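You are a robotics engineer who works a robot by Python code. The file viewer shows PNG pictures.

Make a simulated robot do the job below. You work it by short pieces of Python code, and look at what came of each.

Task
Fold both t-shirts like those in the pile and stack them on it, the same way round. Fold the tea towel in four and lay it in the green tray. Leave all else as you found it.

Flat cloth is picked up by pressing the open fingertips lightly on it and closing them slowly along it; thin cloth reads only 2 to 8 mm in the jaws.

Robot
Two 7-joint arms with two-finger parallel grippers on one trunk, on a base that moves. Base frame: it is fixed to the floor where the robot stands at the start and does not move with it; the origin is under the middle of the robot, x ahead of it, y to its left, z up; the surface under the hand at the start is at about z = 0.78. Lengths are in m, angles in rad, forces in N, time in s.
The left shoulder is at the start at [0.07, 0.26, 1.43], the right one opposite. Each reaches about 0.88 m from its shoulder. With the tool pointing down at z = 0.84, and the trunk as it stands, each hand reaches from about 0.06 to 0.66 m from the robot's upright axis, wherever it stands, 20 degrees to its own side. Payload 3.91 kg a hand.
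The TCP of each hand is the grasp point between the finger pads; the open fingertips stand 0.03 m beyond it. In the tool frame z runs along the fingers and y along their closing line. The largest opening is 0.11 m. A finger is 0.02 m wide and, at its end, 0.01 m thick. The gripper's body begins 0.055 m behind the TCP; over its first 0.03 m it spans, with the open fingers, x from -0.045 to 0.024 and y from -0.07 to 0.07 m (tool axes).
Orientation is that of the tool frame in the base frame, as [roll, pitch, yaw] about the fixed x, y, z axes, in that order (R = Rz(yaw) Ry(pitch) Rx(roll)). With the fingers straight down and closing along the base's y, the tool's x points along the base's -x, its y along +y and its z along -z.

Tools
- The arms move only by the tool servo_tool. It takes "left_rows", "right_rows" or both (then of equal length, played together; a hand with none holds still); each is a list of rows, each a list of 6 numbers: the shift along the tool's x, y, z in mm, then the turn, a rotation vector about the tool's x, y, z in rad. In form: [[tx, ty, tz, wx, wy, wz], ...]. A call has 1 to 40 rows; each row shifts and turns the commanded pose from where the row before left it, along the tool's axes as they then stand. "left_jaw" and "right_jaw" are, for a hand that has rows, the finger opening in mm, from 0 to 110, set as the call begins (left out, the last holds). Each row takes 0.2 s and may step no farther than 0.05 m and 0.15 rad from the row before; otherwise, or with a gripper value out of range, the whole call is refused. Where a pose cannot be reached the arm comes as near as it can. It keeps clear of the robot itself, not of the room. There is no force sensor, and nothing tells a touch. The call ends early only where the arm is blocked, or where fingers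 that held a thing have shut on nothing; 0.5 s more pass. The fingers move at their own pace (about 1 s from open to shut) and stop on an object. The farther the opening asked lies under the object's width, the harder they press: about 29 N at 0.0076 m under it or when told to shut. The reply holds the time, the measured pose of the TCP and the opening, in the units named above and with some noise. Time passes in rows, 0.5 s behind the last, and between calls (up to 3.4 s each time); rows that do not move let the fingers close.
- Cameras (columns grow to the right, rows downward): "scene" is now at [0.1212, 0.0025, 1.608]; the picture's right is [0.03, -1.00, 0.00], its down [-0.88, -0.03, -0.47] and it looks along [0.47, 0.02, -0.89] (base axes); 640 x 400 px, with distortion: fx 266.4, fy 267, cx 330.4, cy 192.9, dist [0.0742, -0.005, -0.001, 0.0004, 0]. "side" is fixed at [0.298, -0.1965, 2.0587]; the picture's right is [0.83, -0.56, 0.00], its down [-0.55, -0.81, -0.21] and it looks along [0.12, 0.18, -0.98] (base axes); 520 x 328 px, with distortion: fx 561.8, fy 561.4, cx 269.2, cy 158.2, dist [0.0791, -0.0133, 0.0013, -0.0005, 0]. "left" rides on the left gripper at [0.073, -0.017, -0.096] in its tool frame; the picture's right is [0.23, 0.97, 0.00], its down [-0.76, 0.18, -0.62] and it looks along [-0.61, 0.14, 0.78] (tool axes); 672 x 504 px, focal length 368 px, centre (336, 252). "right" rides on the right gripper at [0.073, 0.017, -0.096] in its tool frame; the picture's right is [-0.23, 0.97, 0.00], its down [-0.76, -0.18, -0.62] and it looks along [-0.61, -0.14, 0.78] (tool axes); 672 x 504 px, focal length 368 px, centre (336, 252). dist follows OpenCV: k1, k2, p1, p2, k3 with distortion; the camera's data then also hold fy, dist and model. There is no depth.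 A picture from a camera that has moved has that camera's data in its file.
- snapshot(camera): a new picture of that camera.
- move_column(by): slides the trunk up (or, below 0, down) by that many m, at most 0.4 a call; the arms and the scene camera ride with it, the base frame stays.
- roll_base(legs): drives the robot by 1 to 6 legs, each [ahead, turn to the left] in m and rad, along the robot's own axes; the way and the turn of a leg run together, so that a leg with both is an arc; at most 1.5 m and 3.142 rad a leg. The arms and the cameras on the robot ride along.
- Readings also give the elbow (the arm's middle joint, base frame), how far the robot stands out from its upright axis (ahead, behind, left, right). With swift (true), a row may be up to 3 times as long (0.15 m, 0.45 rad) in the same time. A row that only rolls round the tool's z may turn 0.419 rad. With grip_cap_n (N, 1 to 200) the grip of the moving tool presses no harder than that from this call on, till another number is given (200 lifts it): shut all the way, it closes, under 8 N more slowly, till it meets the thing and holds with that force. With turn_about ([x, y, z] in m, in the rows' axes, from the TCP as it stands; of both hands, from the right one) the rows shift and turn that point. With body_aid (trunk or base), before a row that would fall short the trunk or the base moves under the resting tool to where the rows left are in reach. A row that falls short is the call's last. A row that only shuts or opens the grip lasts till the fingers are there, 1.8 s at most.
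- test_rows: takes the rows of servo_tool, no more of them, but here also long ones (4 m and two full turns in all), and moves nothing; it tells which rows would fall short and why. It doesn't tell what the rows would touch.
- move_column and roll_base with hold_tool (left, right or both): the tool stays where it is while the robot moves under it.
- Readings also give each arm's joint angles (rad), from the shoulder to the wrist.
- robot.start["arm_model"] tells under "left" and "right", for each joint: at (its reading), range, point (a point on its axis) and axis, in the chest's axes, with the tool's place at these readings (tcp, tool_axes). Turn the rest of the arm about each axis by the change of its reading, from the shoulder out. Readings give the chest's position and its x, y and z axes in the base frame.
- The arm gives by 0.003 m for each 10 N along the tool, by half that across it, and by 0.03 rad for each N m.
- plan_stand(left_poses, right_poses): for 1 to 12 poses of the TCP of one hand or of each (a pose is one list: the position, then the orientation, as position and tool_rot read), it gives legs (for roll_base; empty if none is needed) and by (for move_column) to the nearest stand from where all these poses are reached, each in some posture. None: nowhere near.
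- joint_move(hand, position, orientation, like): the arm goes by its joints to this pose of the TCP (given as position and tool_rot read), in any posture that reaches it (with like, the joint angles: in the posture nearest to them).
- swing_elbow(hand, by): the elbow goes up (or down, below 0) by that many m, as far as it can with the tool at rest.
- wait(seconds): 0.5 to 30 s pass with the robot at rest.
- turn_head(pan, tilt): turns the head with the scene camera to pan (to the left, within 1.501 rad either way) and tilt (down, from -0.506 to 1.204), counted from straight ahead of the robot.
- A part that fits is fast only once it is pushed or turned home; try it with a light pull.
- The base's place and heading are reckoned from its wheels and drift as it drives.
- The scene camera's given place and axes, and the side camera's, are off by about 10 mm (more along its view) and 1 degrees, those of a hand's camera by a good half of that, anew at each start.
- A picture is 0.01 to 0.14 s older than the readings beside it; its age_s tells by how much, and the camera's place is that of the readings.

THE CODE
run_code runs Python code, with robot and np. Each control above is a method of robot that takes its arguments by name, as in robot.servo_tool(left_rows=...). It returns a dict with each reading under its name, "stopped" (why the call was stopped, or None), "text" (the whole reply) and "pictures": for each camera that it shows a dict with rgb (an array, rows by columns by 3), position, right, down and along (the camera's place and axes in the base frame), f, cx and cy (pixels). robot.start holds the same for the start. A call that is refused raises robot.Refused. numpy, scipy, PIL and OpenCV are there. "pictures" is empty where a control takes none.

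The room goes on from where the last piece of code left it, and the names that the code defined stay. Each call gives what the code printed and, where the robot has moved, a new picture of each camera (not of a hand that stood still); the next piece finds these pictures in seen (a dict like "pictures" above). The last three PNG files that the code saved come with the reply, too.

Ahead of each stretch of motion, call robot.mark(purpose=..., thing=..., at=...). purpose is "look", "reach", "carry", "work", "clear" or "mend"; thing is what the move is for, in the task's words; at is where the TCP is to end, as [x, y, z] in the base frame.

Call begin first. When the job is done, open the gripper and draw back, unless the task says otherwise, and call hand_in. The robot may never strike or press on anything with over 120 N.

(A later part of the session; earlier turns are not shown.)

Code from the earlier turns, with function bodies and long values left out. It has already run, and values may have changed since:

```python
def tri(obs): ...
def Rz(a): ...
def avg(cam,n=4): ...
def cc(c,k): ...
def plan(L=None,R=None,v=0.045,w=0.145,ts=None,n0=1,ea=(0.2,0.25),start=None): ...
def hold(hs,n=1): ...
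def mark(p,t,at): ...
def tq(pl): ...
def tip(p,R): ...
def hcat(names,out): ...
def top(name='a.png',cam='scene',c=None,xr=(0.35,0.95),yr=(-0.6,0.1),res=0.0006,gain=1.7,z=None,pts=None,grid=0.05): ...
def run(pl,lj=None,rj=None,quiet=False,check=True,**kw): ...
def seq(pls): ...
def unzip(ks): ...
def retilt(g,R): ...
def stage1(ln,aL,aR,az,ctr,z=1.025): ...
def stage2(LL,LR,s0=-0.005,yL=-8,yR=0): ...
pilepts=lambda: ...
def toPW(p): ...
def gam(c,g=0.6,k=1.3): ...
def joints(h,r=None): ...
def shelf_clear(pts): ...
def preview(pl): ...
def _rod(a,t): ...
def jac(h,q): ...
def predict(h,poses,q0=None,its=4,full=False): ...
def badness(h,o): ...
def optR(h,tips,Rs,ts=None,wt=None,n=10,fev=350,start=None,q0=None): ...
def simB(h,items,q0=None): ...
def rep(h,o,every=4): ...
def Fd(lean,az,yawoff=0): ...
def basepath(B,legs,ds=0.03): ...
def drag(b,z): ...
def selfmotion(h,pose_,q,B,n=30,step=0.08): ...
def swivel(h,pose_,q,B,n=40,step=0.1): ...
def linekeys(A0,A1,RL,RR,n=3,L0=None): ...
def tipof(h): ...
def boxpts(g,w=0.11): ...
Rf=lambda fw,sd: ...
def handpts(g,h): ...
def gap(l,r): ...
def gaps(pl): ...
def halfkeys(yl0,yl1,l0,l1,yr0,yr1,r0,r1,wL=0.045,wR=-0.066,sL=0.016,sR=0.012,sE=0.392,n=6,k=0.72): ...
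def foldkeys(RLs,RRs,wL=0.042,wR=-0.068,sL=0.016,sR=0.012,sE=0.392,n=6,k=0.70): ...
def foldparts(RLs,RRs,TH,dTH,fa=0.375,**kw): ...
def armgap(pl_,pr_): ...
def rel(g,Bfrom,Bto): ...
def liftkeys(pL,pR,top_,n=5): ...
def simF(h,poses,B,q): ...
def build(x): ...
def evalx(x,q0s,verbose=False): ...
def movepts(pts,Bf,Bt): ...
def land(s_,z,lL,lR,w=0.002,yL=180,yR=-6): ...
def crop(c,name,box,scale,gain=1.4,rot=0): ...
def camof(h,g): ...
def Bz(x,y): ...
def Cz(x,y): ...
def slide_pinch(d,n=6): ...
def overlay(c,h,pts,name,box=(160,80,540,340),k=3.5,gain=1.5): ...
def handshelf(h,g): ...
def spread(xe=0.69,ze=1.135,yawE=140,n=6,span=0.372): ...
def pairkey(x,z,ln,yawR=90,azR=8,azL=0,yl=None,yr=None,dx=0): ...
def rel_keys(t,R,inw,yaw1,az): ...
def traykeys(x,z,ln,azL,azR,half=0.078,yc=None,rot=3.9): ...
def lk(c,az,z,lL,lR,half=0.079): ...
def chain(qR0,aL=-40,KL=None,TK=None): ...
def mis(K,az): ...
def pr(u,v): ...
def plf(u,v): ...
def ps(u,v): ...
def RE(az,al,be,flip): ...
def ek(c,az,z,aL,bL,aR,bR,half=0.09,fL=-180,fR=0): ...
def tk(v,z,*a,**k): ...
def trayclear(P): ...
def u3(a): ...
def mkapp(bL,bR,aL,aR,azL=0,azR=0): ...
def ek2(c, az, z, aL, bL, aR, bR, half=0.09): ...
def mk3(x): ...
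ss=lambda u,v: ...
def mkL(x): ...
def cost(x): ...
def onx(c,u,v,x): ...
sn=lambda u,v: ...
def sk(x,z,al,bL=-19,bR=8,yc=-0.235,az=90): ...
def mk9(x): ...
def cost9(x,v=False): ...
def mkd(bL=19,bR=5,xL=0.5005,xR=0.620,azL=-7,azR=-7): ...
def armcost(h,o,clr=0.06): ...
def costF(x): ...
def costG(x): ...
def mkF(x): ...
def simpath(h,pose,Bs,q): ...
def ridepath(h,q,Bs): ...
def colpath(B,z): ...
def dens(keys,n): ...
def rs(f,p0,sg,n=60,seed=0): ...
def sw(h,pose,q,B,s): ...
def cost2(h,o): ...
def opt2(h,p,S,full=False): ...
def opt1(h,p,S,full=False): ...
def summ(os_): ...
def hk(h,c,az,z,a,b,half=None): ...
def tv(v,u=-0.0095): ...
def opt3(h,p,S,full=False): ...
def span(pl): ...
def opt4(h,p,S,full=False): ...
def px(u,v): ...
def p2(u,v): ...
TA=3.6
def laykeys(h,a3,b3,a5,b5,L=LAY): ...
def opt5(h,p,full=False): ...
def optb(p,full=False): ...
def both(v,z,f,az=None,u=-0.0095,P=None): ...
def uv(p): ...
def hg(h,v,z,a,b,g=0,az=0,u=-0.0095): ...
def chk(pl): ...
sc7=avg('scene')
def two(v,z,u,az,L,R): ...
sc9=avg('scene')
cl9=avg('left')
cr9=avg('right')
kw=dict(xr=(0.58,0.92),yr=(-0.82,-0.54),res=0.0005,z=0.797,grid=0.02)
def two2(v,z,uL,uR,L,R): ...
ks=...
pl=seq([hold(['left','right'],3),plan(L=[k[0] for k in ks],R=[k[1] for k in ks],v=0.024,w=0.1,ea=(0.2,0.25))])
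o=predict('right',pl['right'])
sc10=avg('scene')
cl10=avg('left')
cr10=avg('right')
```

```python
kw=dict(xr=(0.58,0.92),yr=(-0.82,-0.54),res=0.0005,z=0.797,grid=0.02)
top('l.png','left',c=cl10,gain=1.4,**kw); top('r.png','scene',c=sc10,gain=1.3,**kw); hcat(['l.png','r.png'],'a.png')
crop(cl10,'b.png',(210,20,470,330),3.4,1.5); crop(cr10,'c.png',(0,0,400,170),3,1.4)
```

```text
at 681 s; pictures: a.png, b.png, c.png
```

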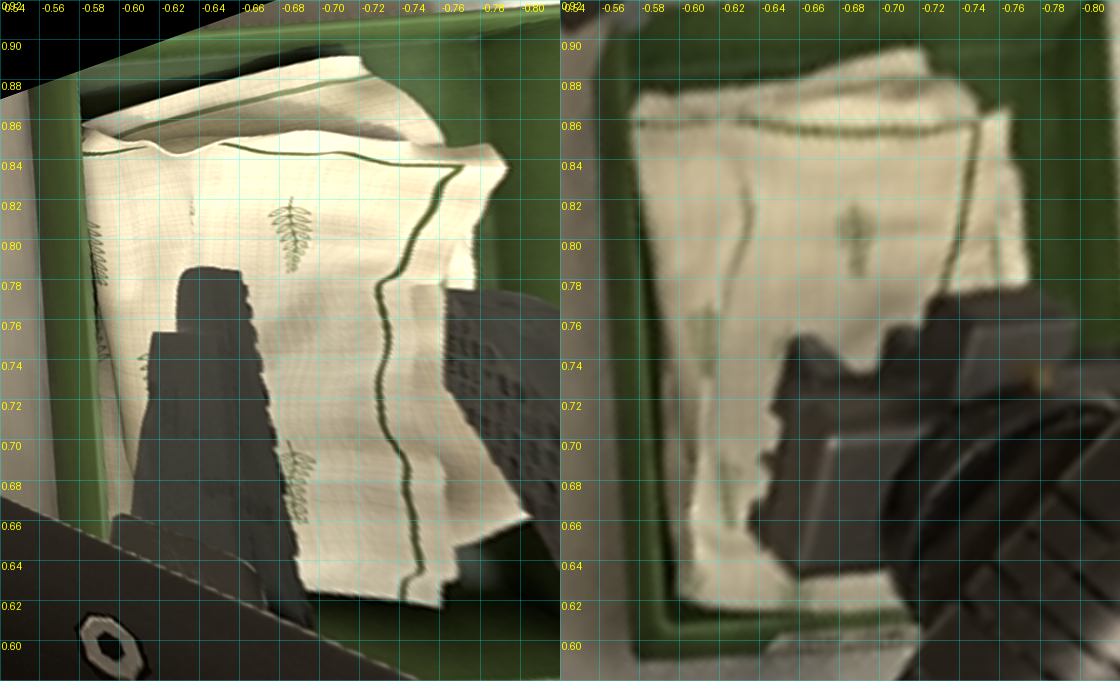

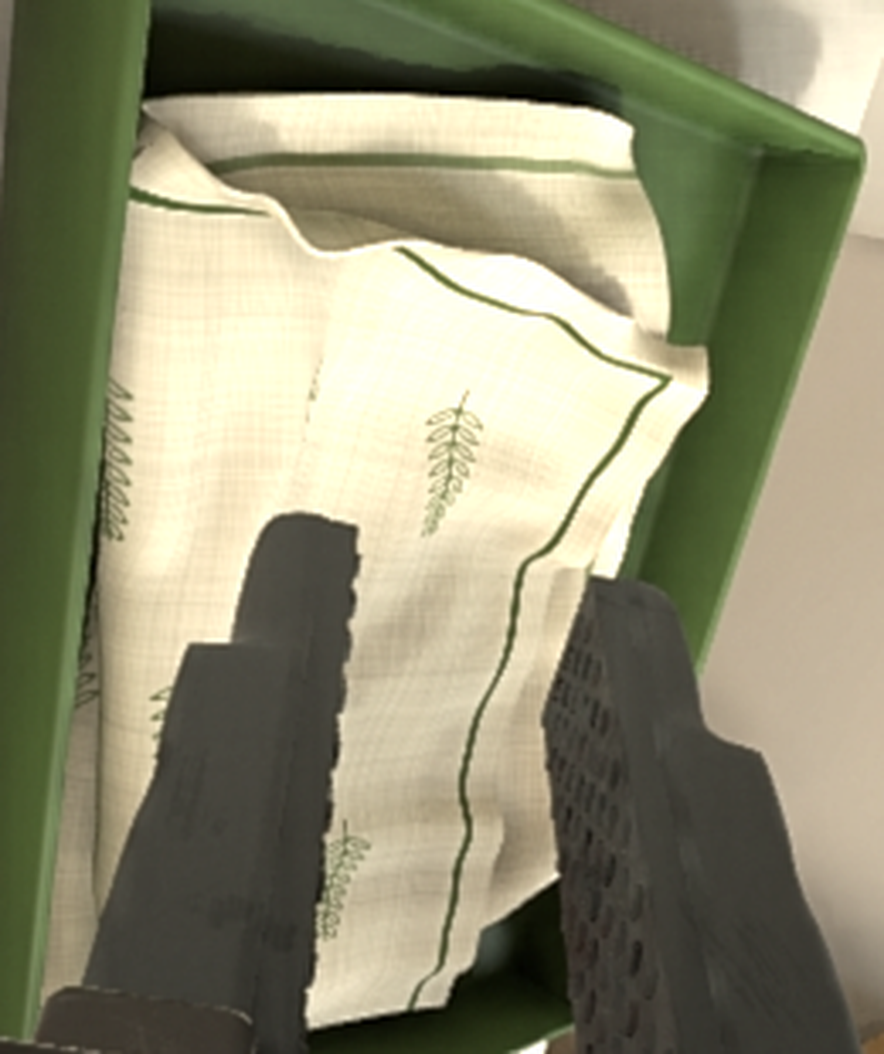

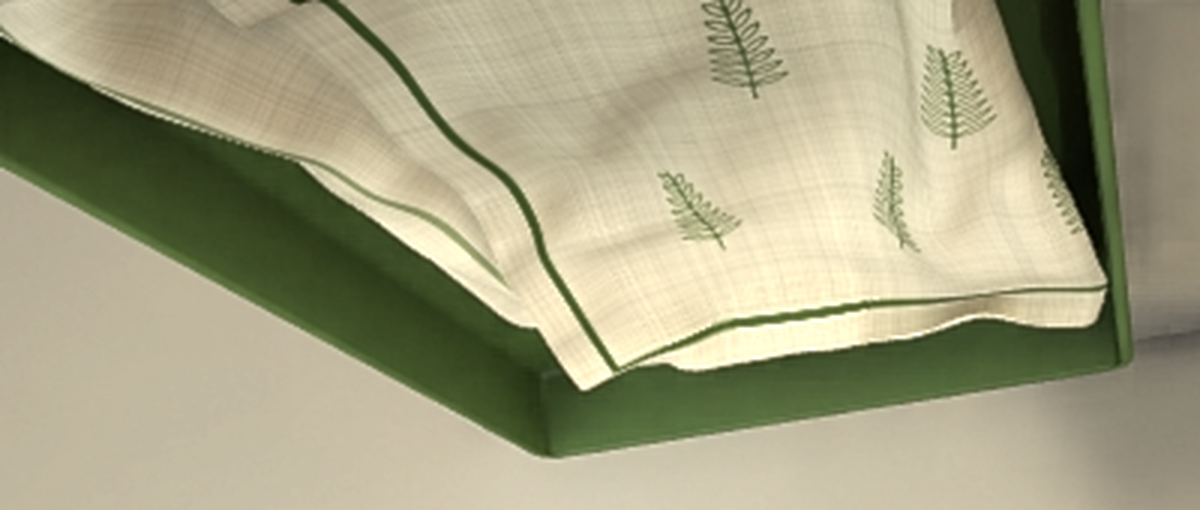

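```python
cR=cc(cr10,'right'); cL=cc(cl10,'left'); cS=cc(sc10,'scene')
def L(u,v): return (cL,210+u/3.4-0.35,20+v/3.4-0.35)
def Rr(u,v): return (cR,u/3-0.33,v/3-0.33)
def Sn(u,v): return (cS,240+u/7-0.43,60+v/7-0.43)
for nm,obs in dict(linecorner=[L(668,378),Rr(615,371),Sn(465,373)],tipcorner=[L(708,348),Rr(583,391),Sn(480,347)],leaf_tip=[L(466,391),Rr(724,249)],leaf_end=[L(426,534),Rr(661,173)],layer2=[L(633,127),Rr(680,368),Sn(375,357)],kink=[L(524,566),Rr(500,172)]).items():
    p,e=tri(obs); print(nm,uv(p),np.round(e,4))
crop(sc10,'a.png',(320,140,450,260),7,1.9)
crop(sc7,'b.png',(320,140,450,260),7,1.9)
```

```text
linecorner [ 0.084 -0.052  0.821] [0.0001 0.0004 0.0005]
tipcorner [ 0.093 -0.069  0.821] [0.0009 0.0015 0.0012]
leaf_tip [ 0.071 -0.006  0.794] [0.0004 0.0004]
leaf_end [ 0.032 -0.008  0.791] [0.0011 0.0011]
layer2 [ 0.141 -0.049  0.795] [0.0029 0.0061 0.0045]
kink [ 0.022 -0.051  0.791] [0.0007 0.0007]
at 681 s; pictures: a.png, b.png
```

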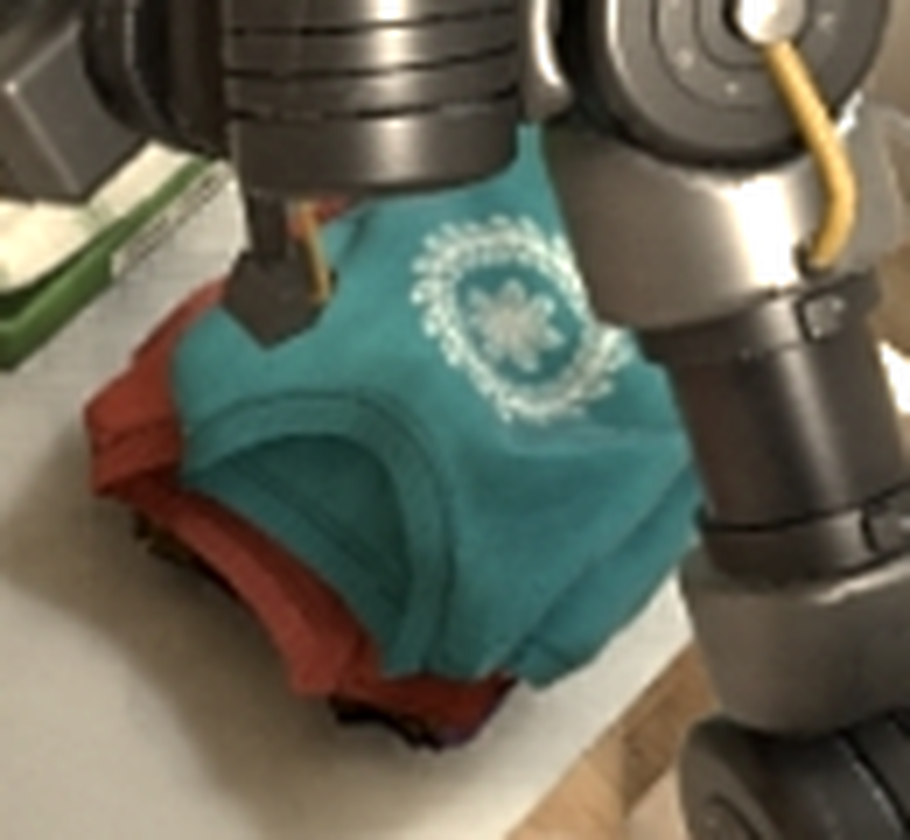

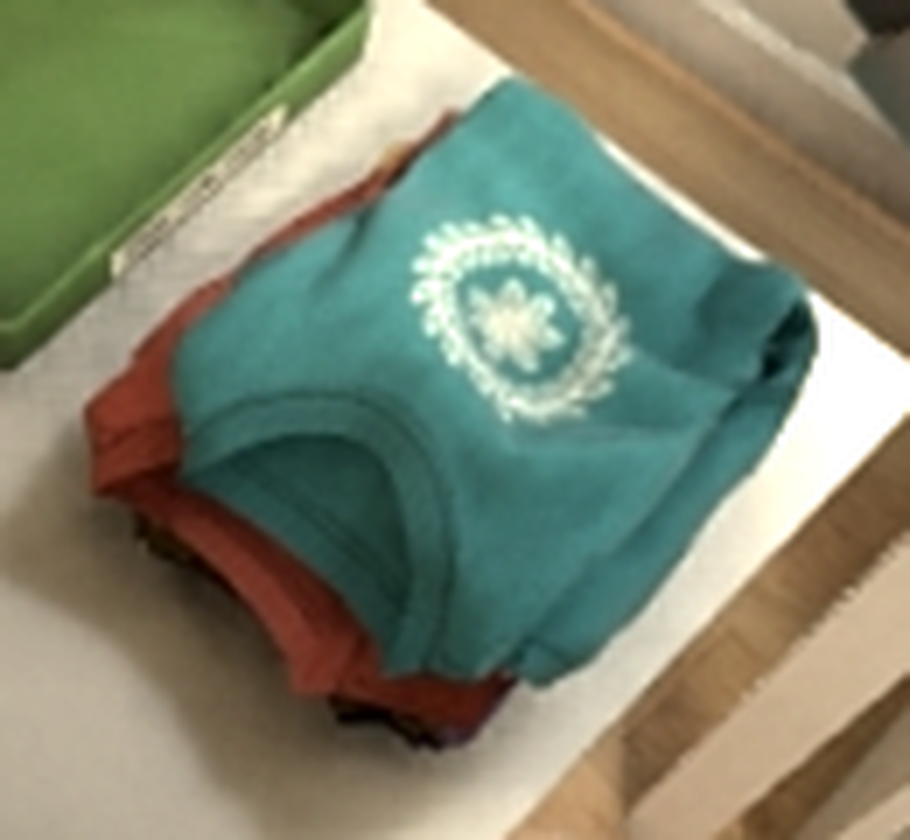

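```python
tL=tipof('left'); tR=tipof('right')
eL=tip(tL+np.array([-0.045,0.085,0.07]),RE(TA,46,14,-180))
best=None
for d,a,b in(((-0.09,-0.07,0.11),22,52),((-0.08,-0.10,0.12),25,50),((-0.08,-0.03,0.11),15,58),((-0.10,-0.12,0.11),30,45)):
    eR=tip(tR+np.array(d),RE(TA,a,b,0))
    pl=plan(L=[eL],R=[eR],v=0.035,w=0.12); print(d,a,b); chk(pl); rep('right',predict('right',pl['right']),every=10); print(tq(pl))
rep('left',predict('left',pl['left']),every=10)
```

```text
(-0.09, -0.07, 0.11) 22 52
n 6 gap 0.145 span 0.194 0.31
   clr [0.042 0.44  0.155] qmin [ 0.47  0.34 -0.46  1.82 -1.43 -1.02 -0.56] qmax [ 0.58  0.72 -0.17  2.27 -1.28 -0.84  0.14] e 0.001 perpart [0.04]
     left tray/pile/wall [0.169 0.211 0.071]
   clr [0.197 0.852 0.151] qmin [ 0.54  0.09 -1.25  1.93 -1.42 -1.11  1.25] qmax [ 1.23  0.52 -0.54  2.37 -1.34 -0.99  2.1 ] e 0.001 perpart [0.2]
     right tray/pile/wall [0.183 0.095 0.332]
   r 0 [ 0.54  0.09 -0.54  1.93 -1.34 -1.11  1.25] elb [ 0.24 -0.65  0.99] wr [ 0.46 -0.6   1.12] clr [0.2  0.85 0.15] e 0.0
   r 5 [ 1.23  0.52 -1.25  2.37 -1.42 -0.99  2.1 ] elb [ 0.21 -0.83  1.2 ] wr [ 0.37 -0.63  1.2 ] clr [0.22 0.85 0.36] e 0.001
every row is in reach
(-0.08, -0.1, 0.12) 25 50
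n 7 gap 0.143 span 0.191 0.326
   clr [0.042 0.44  0.154] qmin [ 0.47  0.33 -0.45  1.8  -1.43 -1.02 -0.58] qmax [ 0.58  0.72 -0.15  2.27 -1.29 -0.84  0.14] e 0.001 perpart [0.04]
     left tray/pile/wall [0.167 0.211 0.07 ]
   clr [0.188 0.852 0.136] qmin [ 0.47 -0.03 -1.18  1.9  -1.43 -1.18  1.12] qmax [ 1.23  0.53 -0.37  2.29 -1.43 -0.94  1.98] e 0.002 perpart [0.19]
     right tray/pile/wall [0.18  0.094 0.329]
   r 0 [ 0.47 -0.03 -0.37  1.9  -1.43 -1.18  1.12] elb [ 0.25 -0.61  0.98] wr [ 0.47 -0.6   1.11] clr [0.2  0.85 0.14] e 0.002
   r 6 [ 1.23  0.53 -1.18  2.29 -1.43 -0.94  1.98] elb [ 0.21 -0.84  1.2 ] wr [ 0.38 -0.65  1.21] clr [0.21 0.85 0.36] e 0.0
every row is in reach
(-0.08, -0.03, 0.11) 15 58
n 6 gap 0.145 span 0.191 0.277
   clr [0.042 0.44  0.155] qmin [ 0.47  0.34 -0.46  1.82 -1.43 -1.02 -0.56] qmax [ 0.58  0.72 -0.17  2.27 -1.28 -0.84  0.14] e 0.001 perpart [0.04]
     left tray/pile/wall [0.169 0.211 0.071]
   clr [0.203 0.852 0.134] qmin [ 0.45 -0.03 -0.95  1.92 -1.43 -1.17  1.12] qmax [ 0.96  0.45 -0.37  2.38 -1.41 -1.02  1.93] e 0.002 perpart [0.2]
     right tray/pile/wall [0.183 0.094 0.332]
   r 0 [ 0.45 -0.03 -0.37  1.92 -1.43 -1.17  1.12] elb [ 0.25 -0.61  0.97] wr [ 0.46 -0.6   1.11] clr [0.2  0.85 0.13] e 0.002
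   r 5 [ 0.96  0.45 -0.95  2.38 -1.42 -1.02  1.93] elb [ 0.21 -0.8   1.11] wr [ 0.37 -0.61  1.18] clr [0.23 0.85 0.27] e 0.001
every row is in reach
(-0.1, -0.12, 0.11) 30 45
n 7 gap 0.144 span 0.193 0.351
   clr [0.042 0.44  0.154] qmin [ 0.47  0.33 -0.45  1.8  -1.43 -1.02 -0.58] qmax [ 0.58  0.72 -0.15  2.27 -1.29 -0.84  0.14] e 0.001 perpart [0.04]
     left tray/pile/wall [0.167 0.211 0.07 ]
   clr [0.183 0.852 0.15 ] qmin [ 0.54  0.08 -1.49  1.92 -1.43 -1.12  1.24] qmax [ 1.45  0.54 -0.53  2.31 -1.35 -0.95  2.17] e 0.001 perpart [0.18]
     right tray/pile/wall [0.18  0.094 0.33 ]
   r 0 [ 0.54  0.08 -0.53  1.92 -1.35 -1.12  1.24] elb [ 0.24 -0.65  0.99] wr [ 0.47 -0.6   1.11] clr [0.2  0.85 0.15] e 0.0
   r 6 [ 1.45  0.54 -1.49  2.31 -1.43 -0.95  2.17] elb [ 0.22 -0.85  1.26] wr [ 0.38 -0.65  1.2 ] clr [0.2  0.85 0.37] e 0.001
every row is in reach
   l 0 [ 0.47  0.33 -0.17  1.8  -1.29 -1.02 -0.58] elb [ 0.67 -0.17  0.99] wr [ 0.75 -0.4   1.09] clr [0.07 0.47 0.15] e 0.0
   l 6 [ 0.58  0.72 -0.45  2.27 -1.43 -0.84  0.14] elb [ 0.75 -0.07  1.07] wr [ 0.7  -0.31  1.15] clr [0.04 0.44 0.23] e 0.001
at 681 s; pictures: scene, side
```

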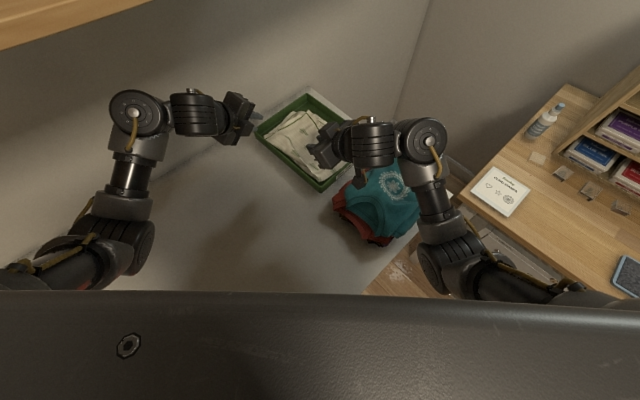

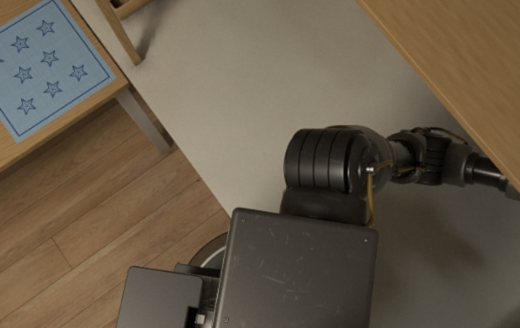

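```python
eR=tip(tR+np.array((-0.08,-0.09,0.115)),RE(TA,24,50,0))
cands=[]
for a in(45,55,65):
    for b in(14,24,34):
        eL=tip(tL+np.array([-0.035,0.065,0.055]),RE(TA,a,b,-180))
        pl=plan(L=[eL],R=[eR],v=0.035,w=0.12); o=predict('left',pl['left'])
        cands.append((cost2('left',o)+0.004*(abs(a-42)+abs(b-14)),a,b,min(shelf_clear(x[1])[0] for x in o)))
cands.sort(); print(np.round(cands[:4],3))
_,a,b,_=cands[0]
eL=tip(tL+np.array([-0.035,0.065,0.055]),RE(TA,a,b,-180)); pl=plan(L=[eL],R=[eR],v=0.035,w=0.12); chk(pl)
assert cands[0][3]>0.05
mark('clear','tea towel',eL[0].round(3).tolist())
r=run(pl,lj=90,rj=90)
sc11=avg('scene'); cl11=avg('left')
crop(sc11,'a.png',(240,70,450,260),5,1.5)
top('b.png','scene',c=sc11,gain=1.3,**kw)
```

```text
[[ 0.383 55.    14.     0.075]
 [ 0.505 55.    24.     0.076]
 [ 0.789 65.    14.     0.076]
 [ 1.075 65.    24.     0.076]]
n 6 gap 0.145 span 0.194 0.315
   clr [0.075 0.45  0.135] qmin [ 0.26  0.34 -0.17  1.81 -1.29 -1.01 -0.6 ] qmax [ 0.46  0.42 -0.    2.17 -1.26 -0.86 -0.48] e 0.001 perpart [0.08]
     left tray/pile/wall [0.166 0.21  0.07 ]
   clr [0.188 0.852 0.153] qmin [ 0.56  0.09 -1.22  1.93 -1.43 -1.11  1.26] qmax [ 1.25  0.52 -0.55  2.3  -1.34 -0.95  2.04] e 0.001 perpart [0.19]
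     right tray/pile/wall [0.183 0.096 0.331]
t 682.3 stopped None base [0.2229, -0.2595, -0.773] chest z 1.3004
  left [ 0.7674 -0.4601  1.0015] w 0.0903 err [ 0.3 -0.5 -0.2] [-0.001  0.005  0.001] elbow [0.66, -0.075, 0.984] q [ 0.26  0.48 -0.07  2.17 -1.19 -0.85 -0.46]
  right [ 0.5314 -0.6826  1.0906] w 0.0899 err [-0.9  0.  -2. ] [ 0.    -0.003 -0.002] elbow [0.215, -0.833, 1.192] q [ 1.22  0.51 -1.18  2.31 -1.47 -0.96  2.03]
at 682 s; pictures: scene, right, left, side, a.png, b.png
```

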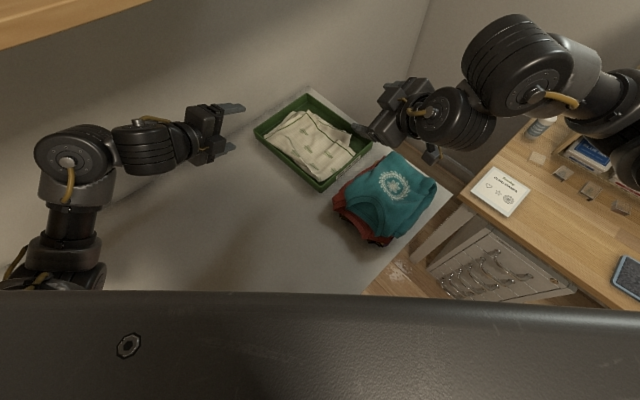

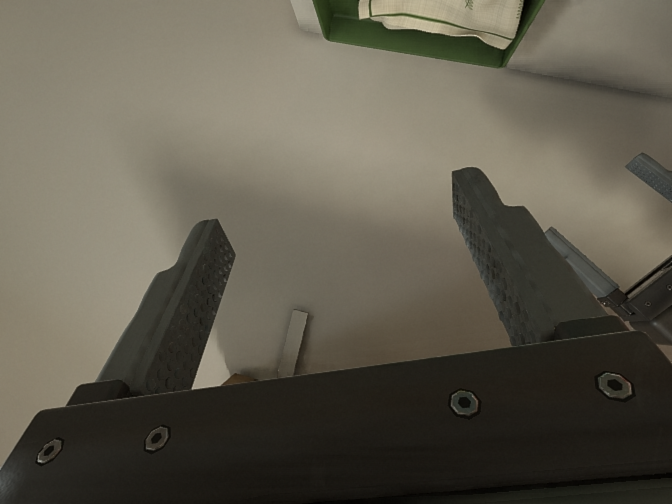

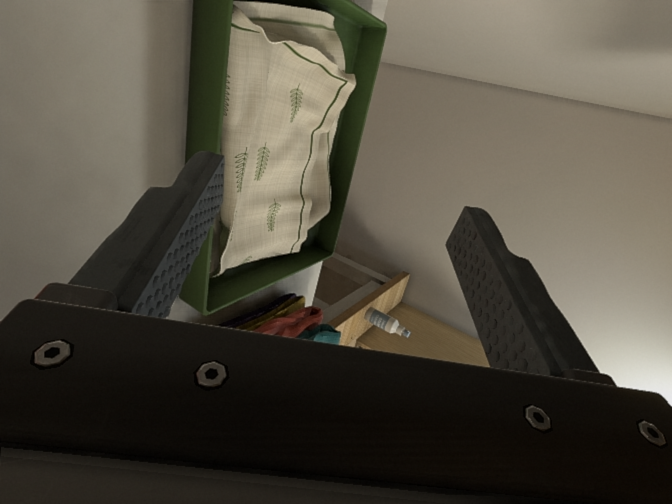

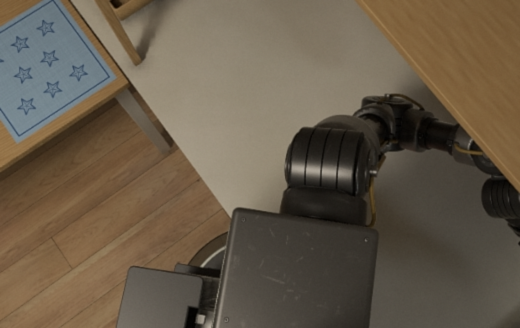

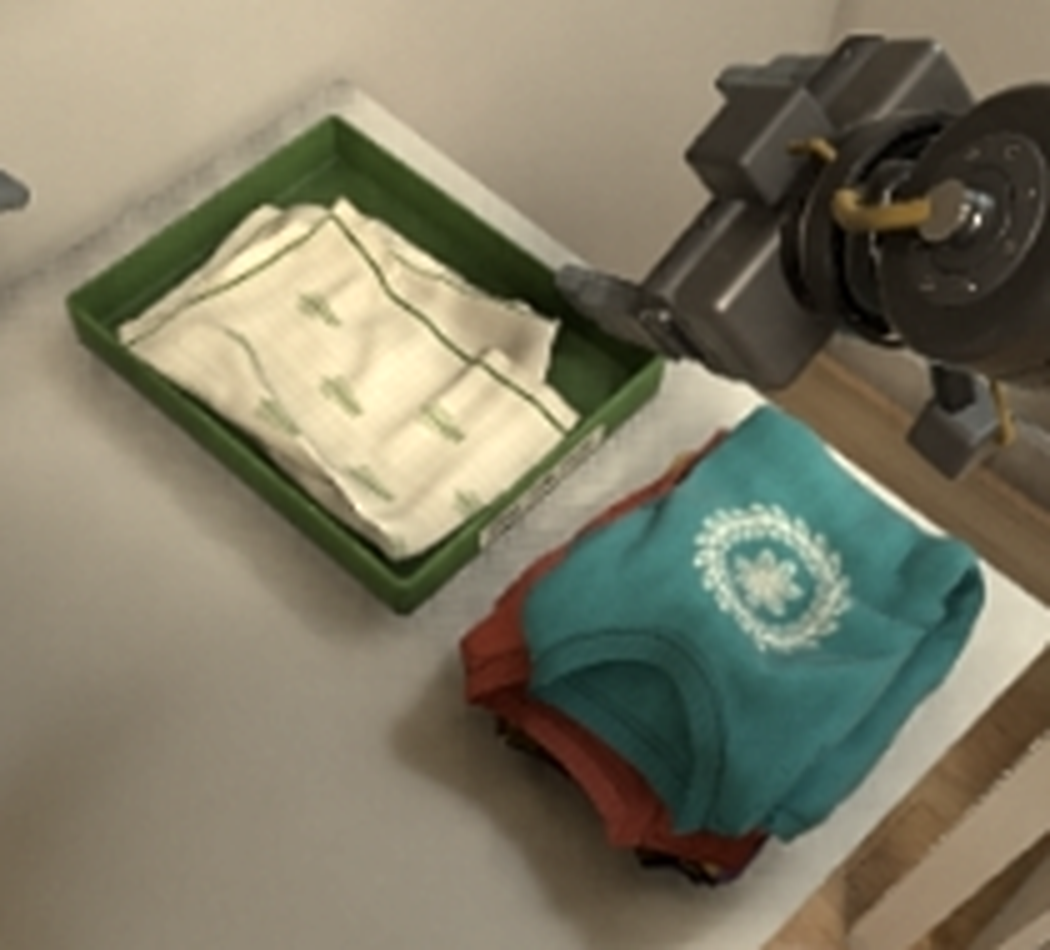

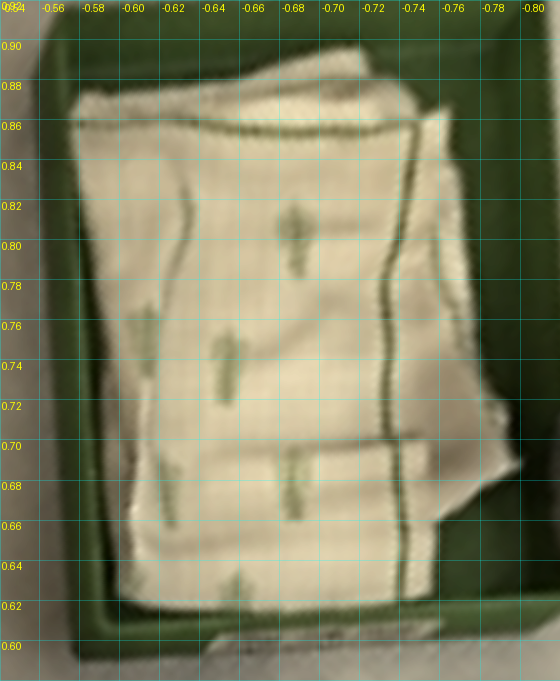

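Request:
hand_in()

```text
Handed in.
```

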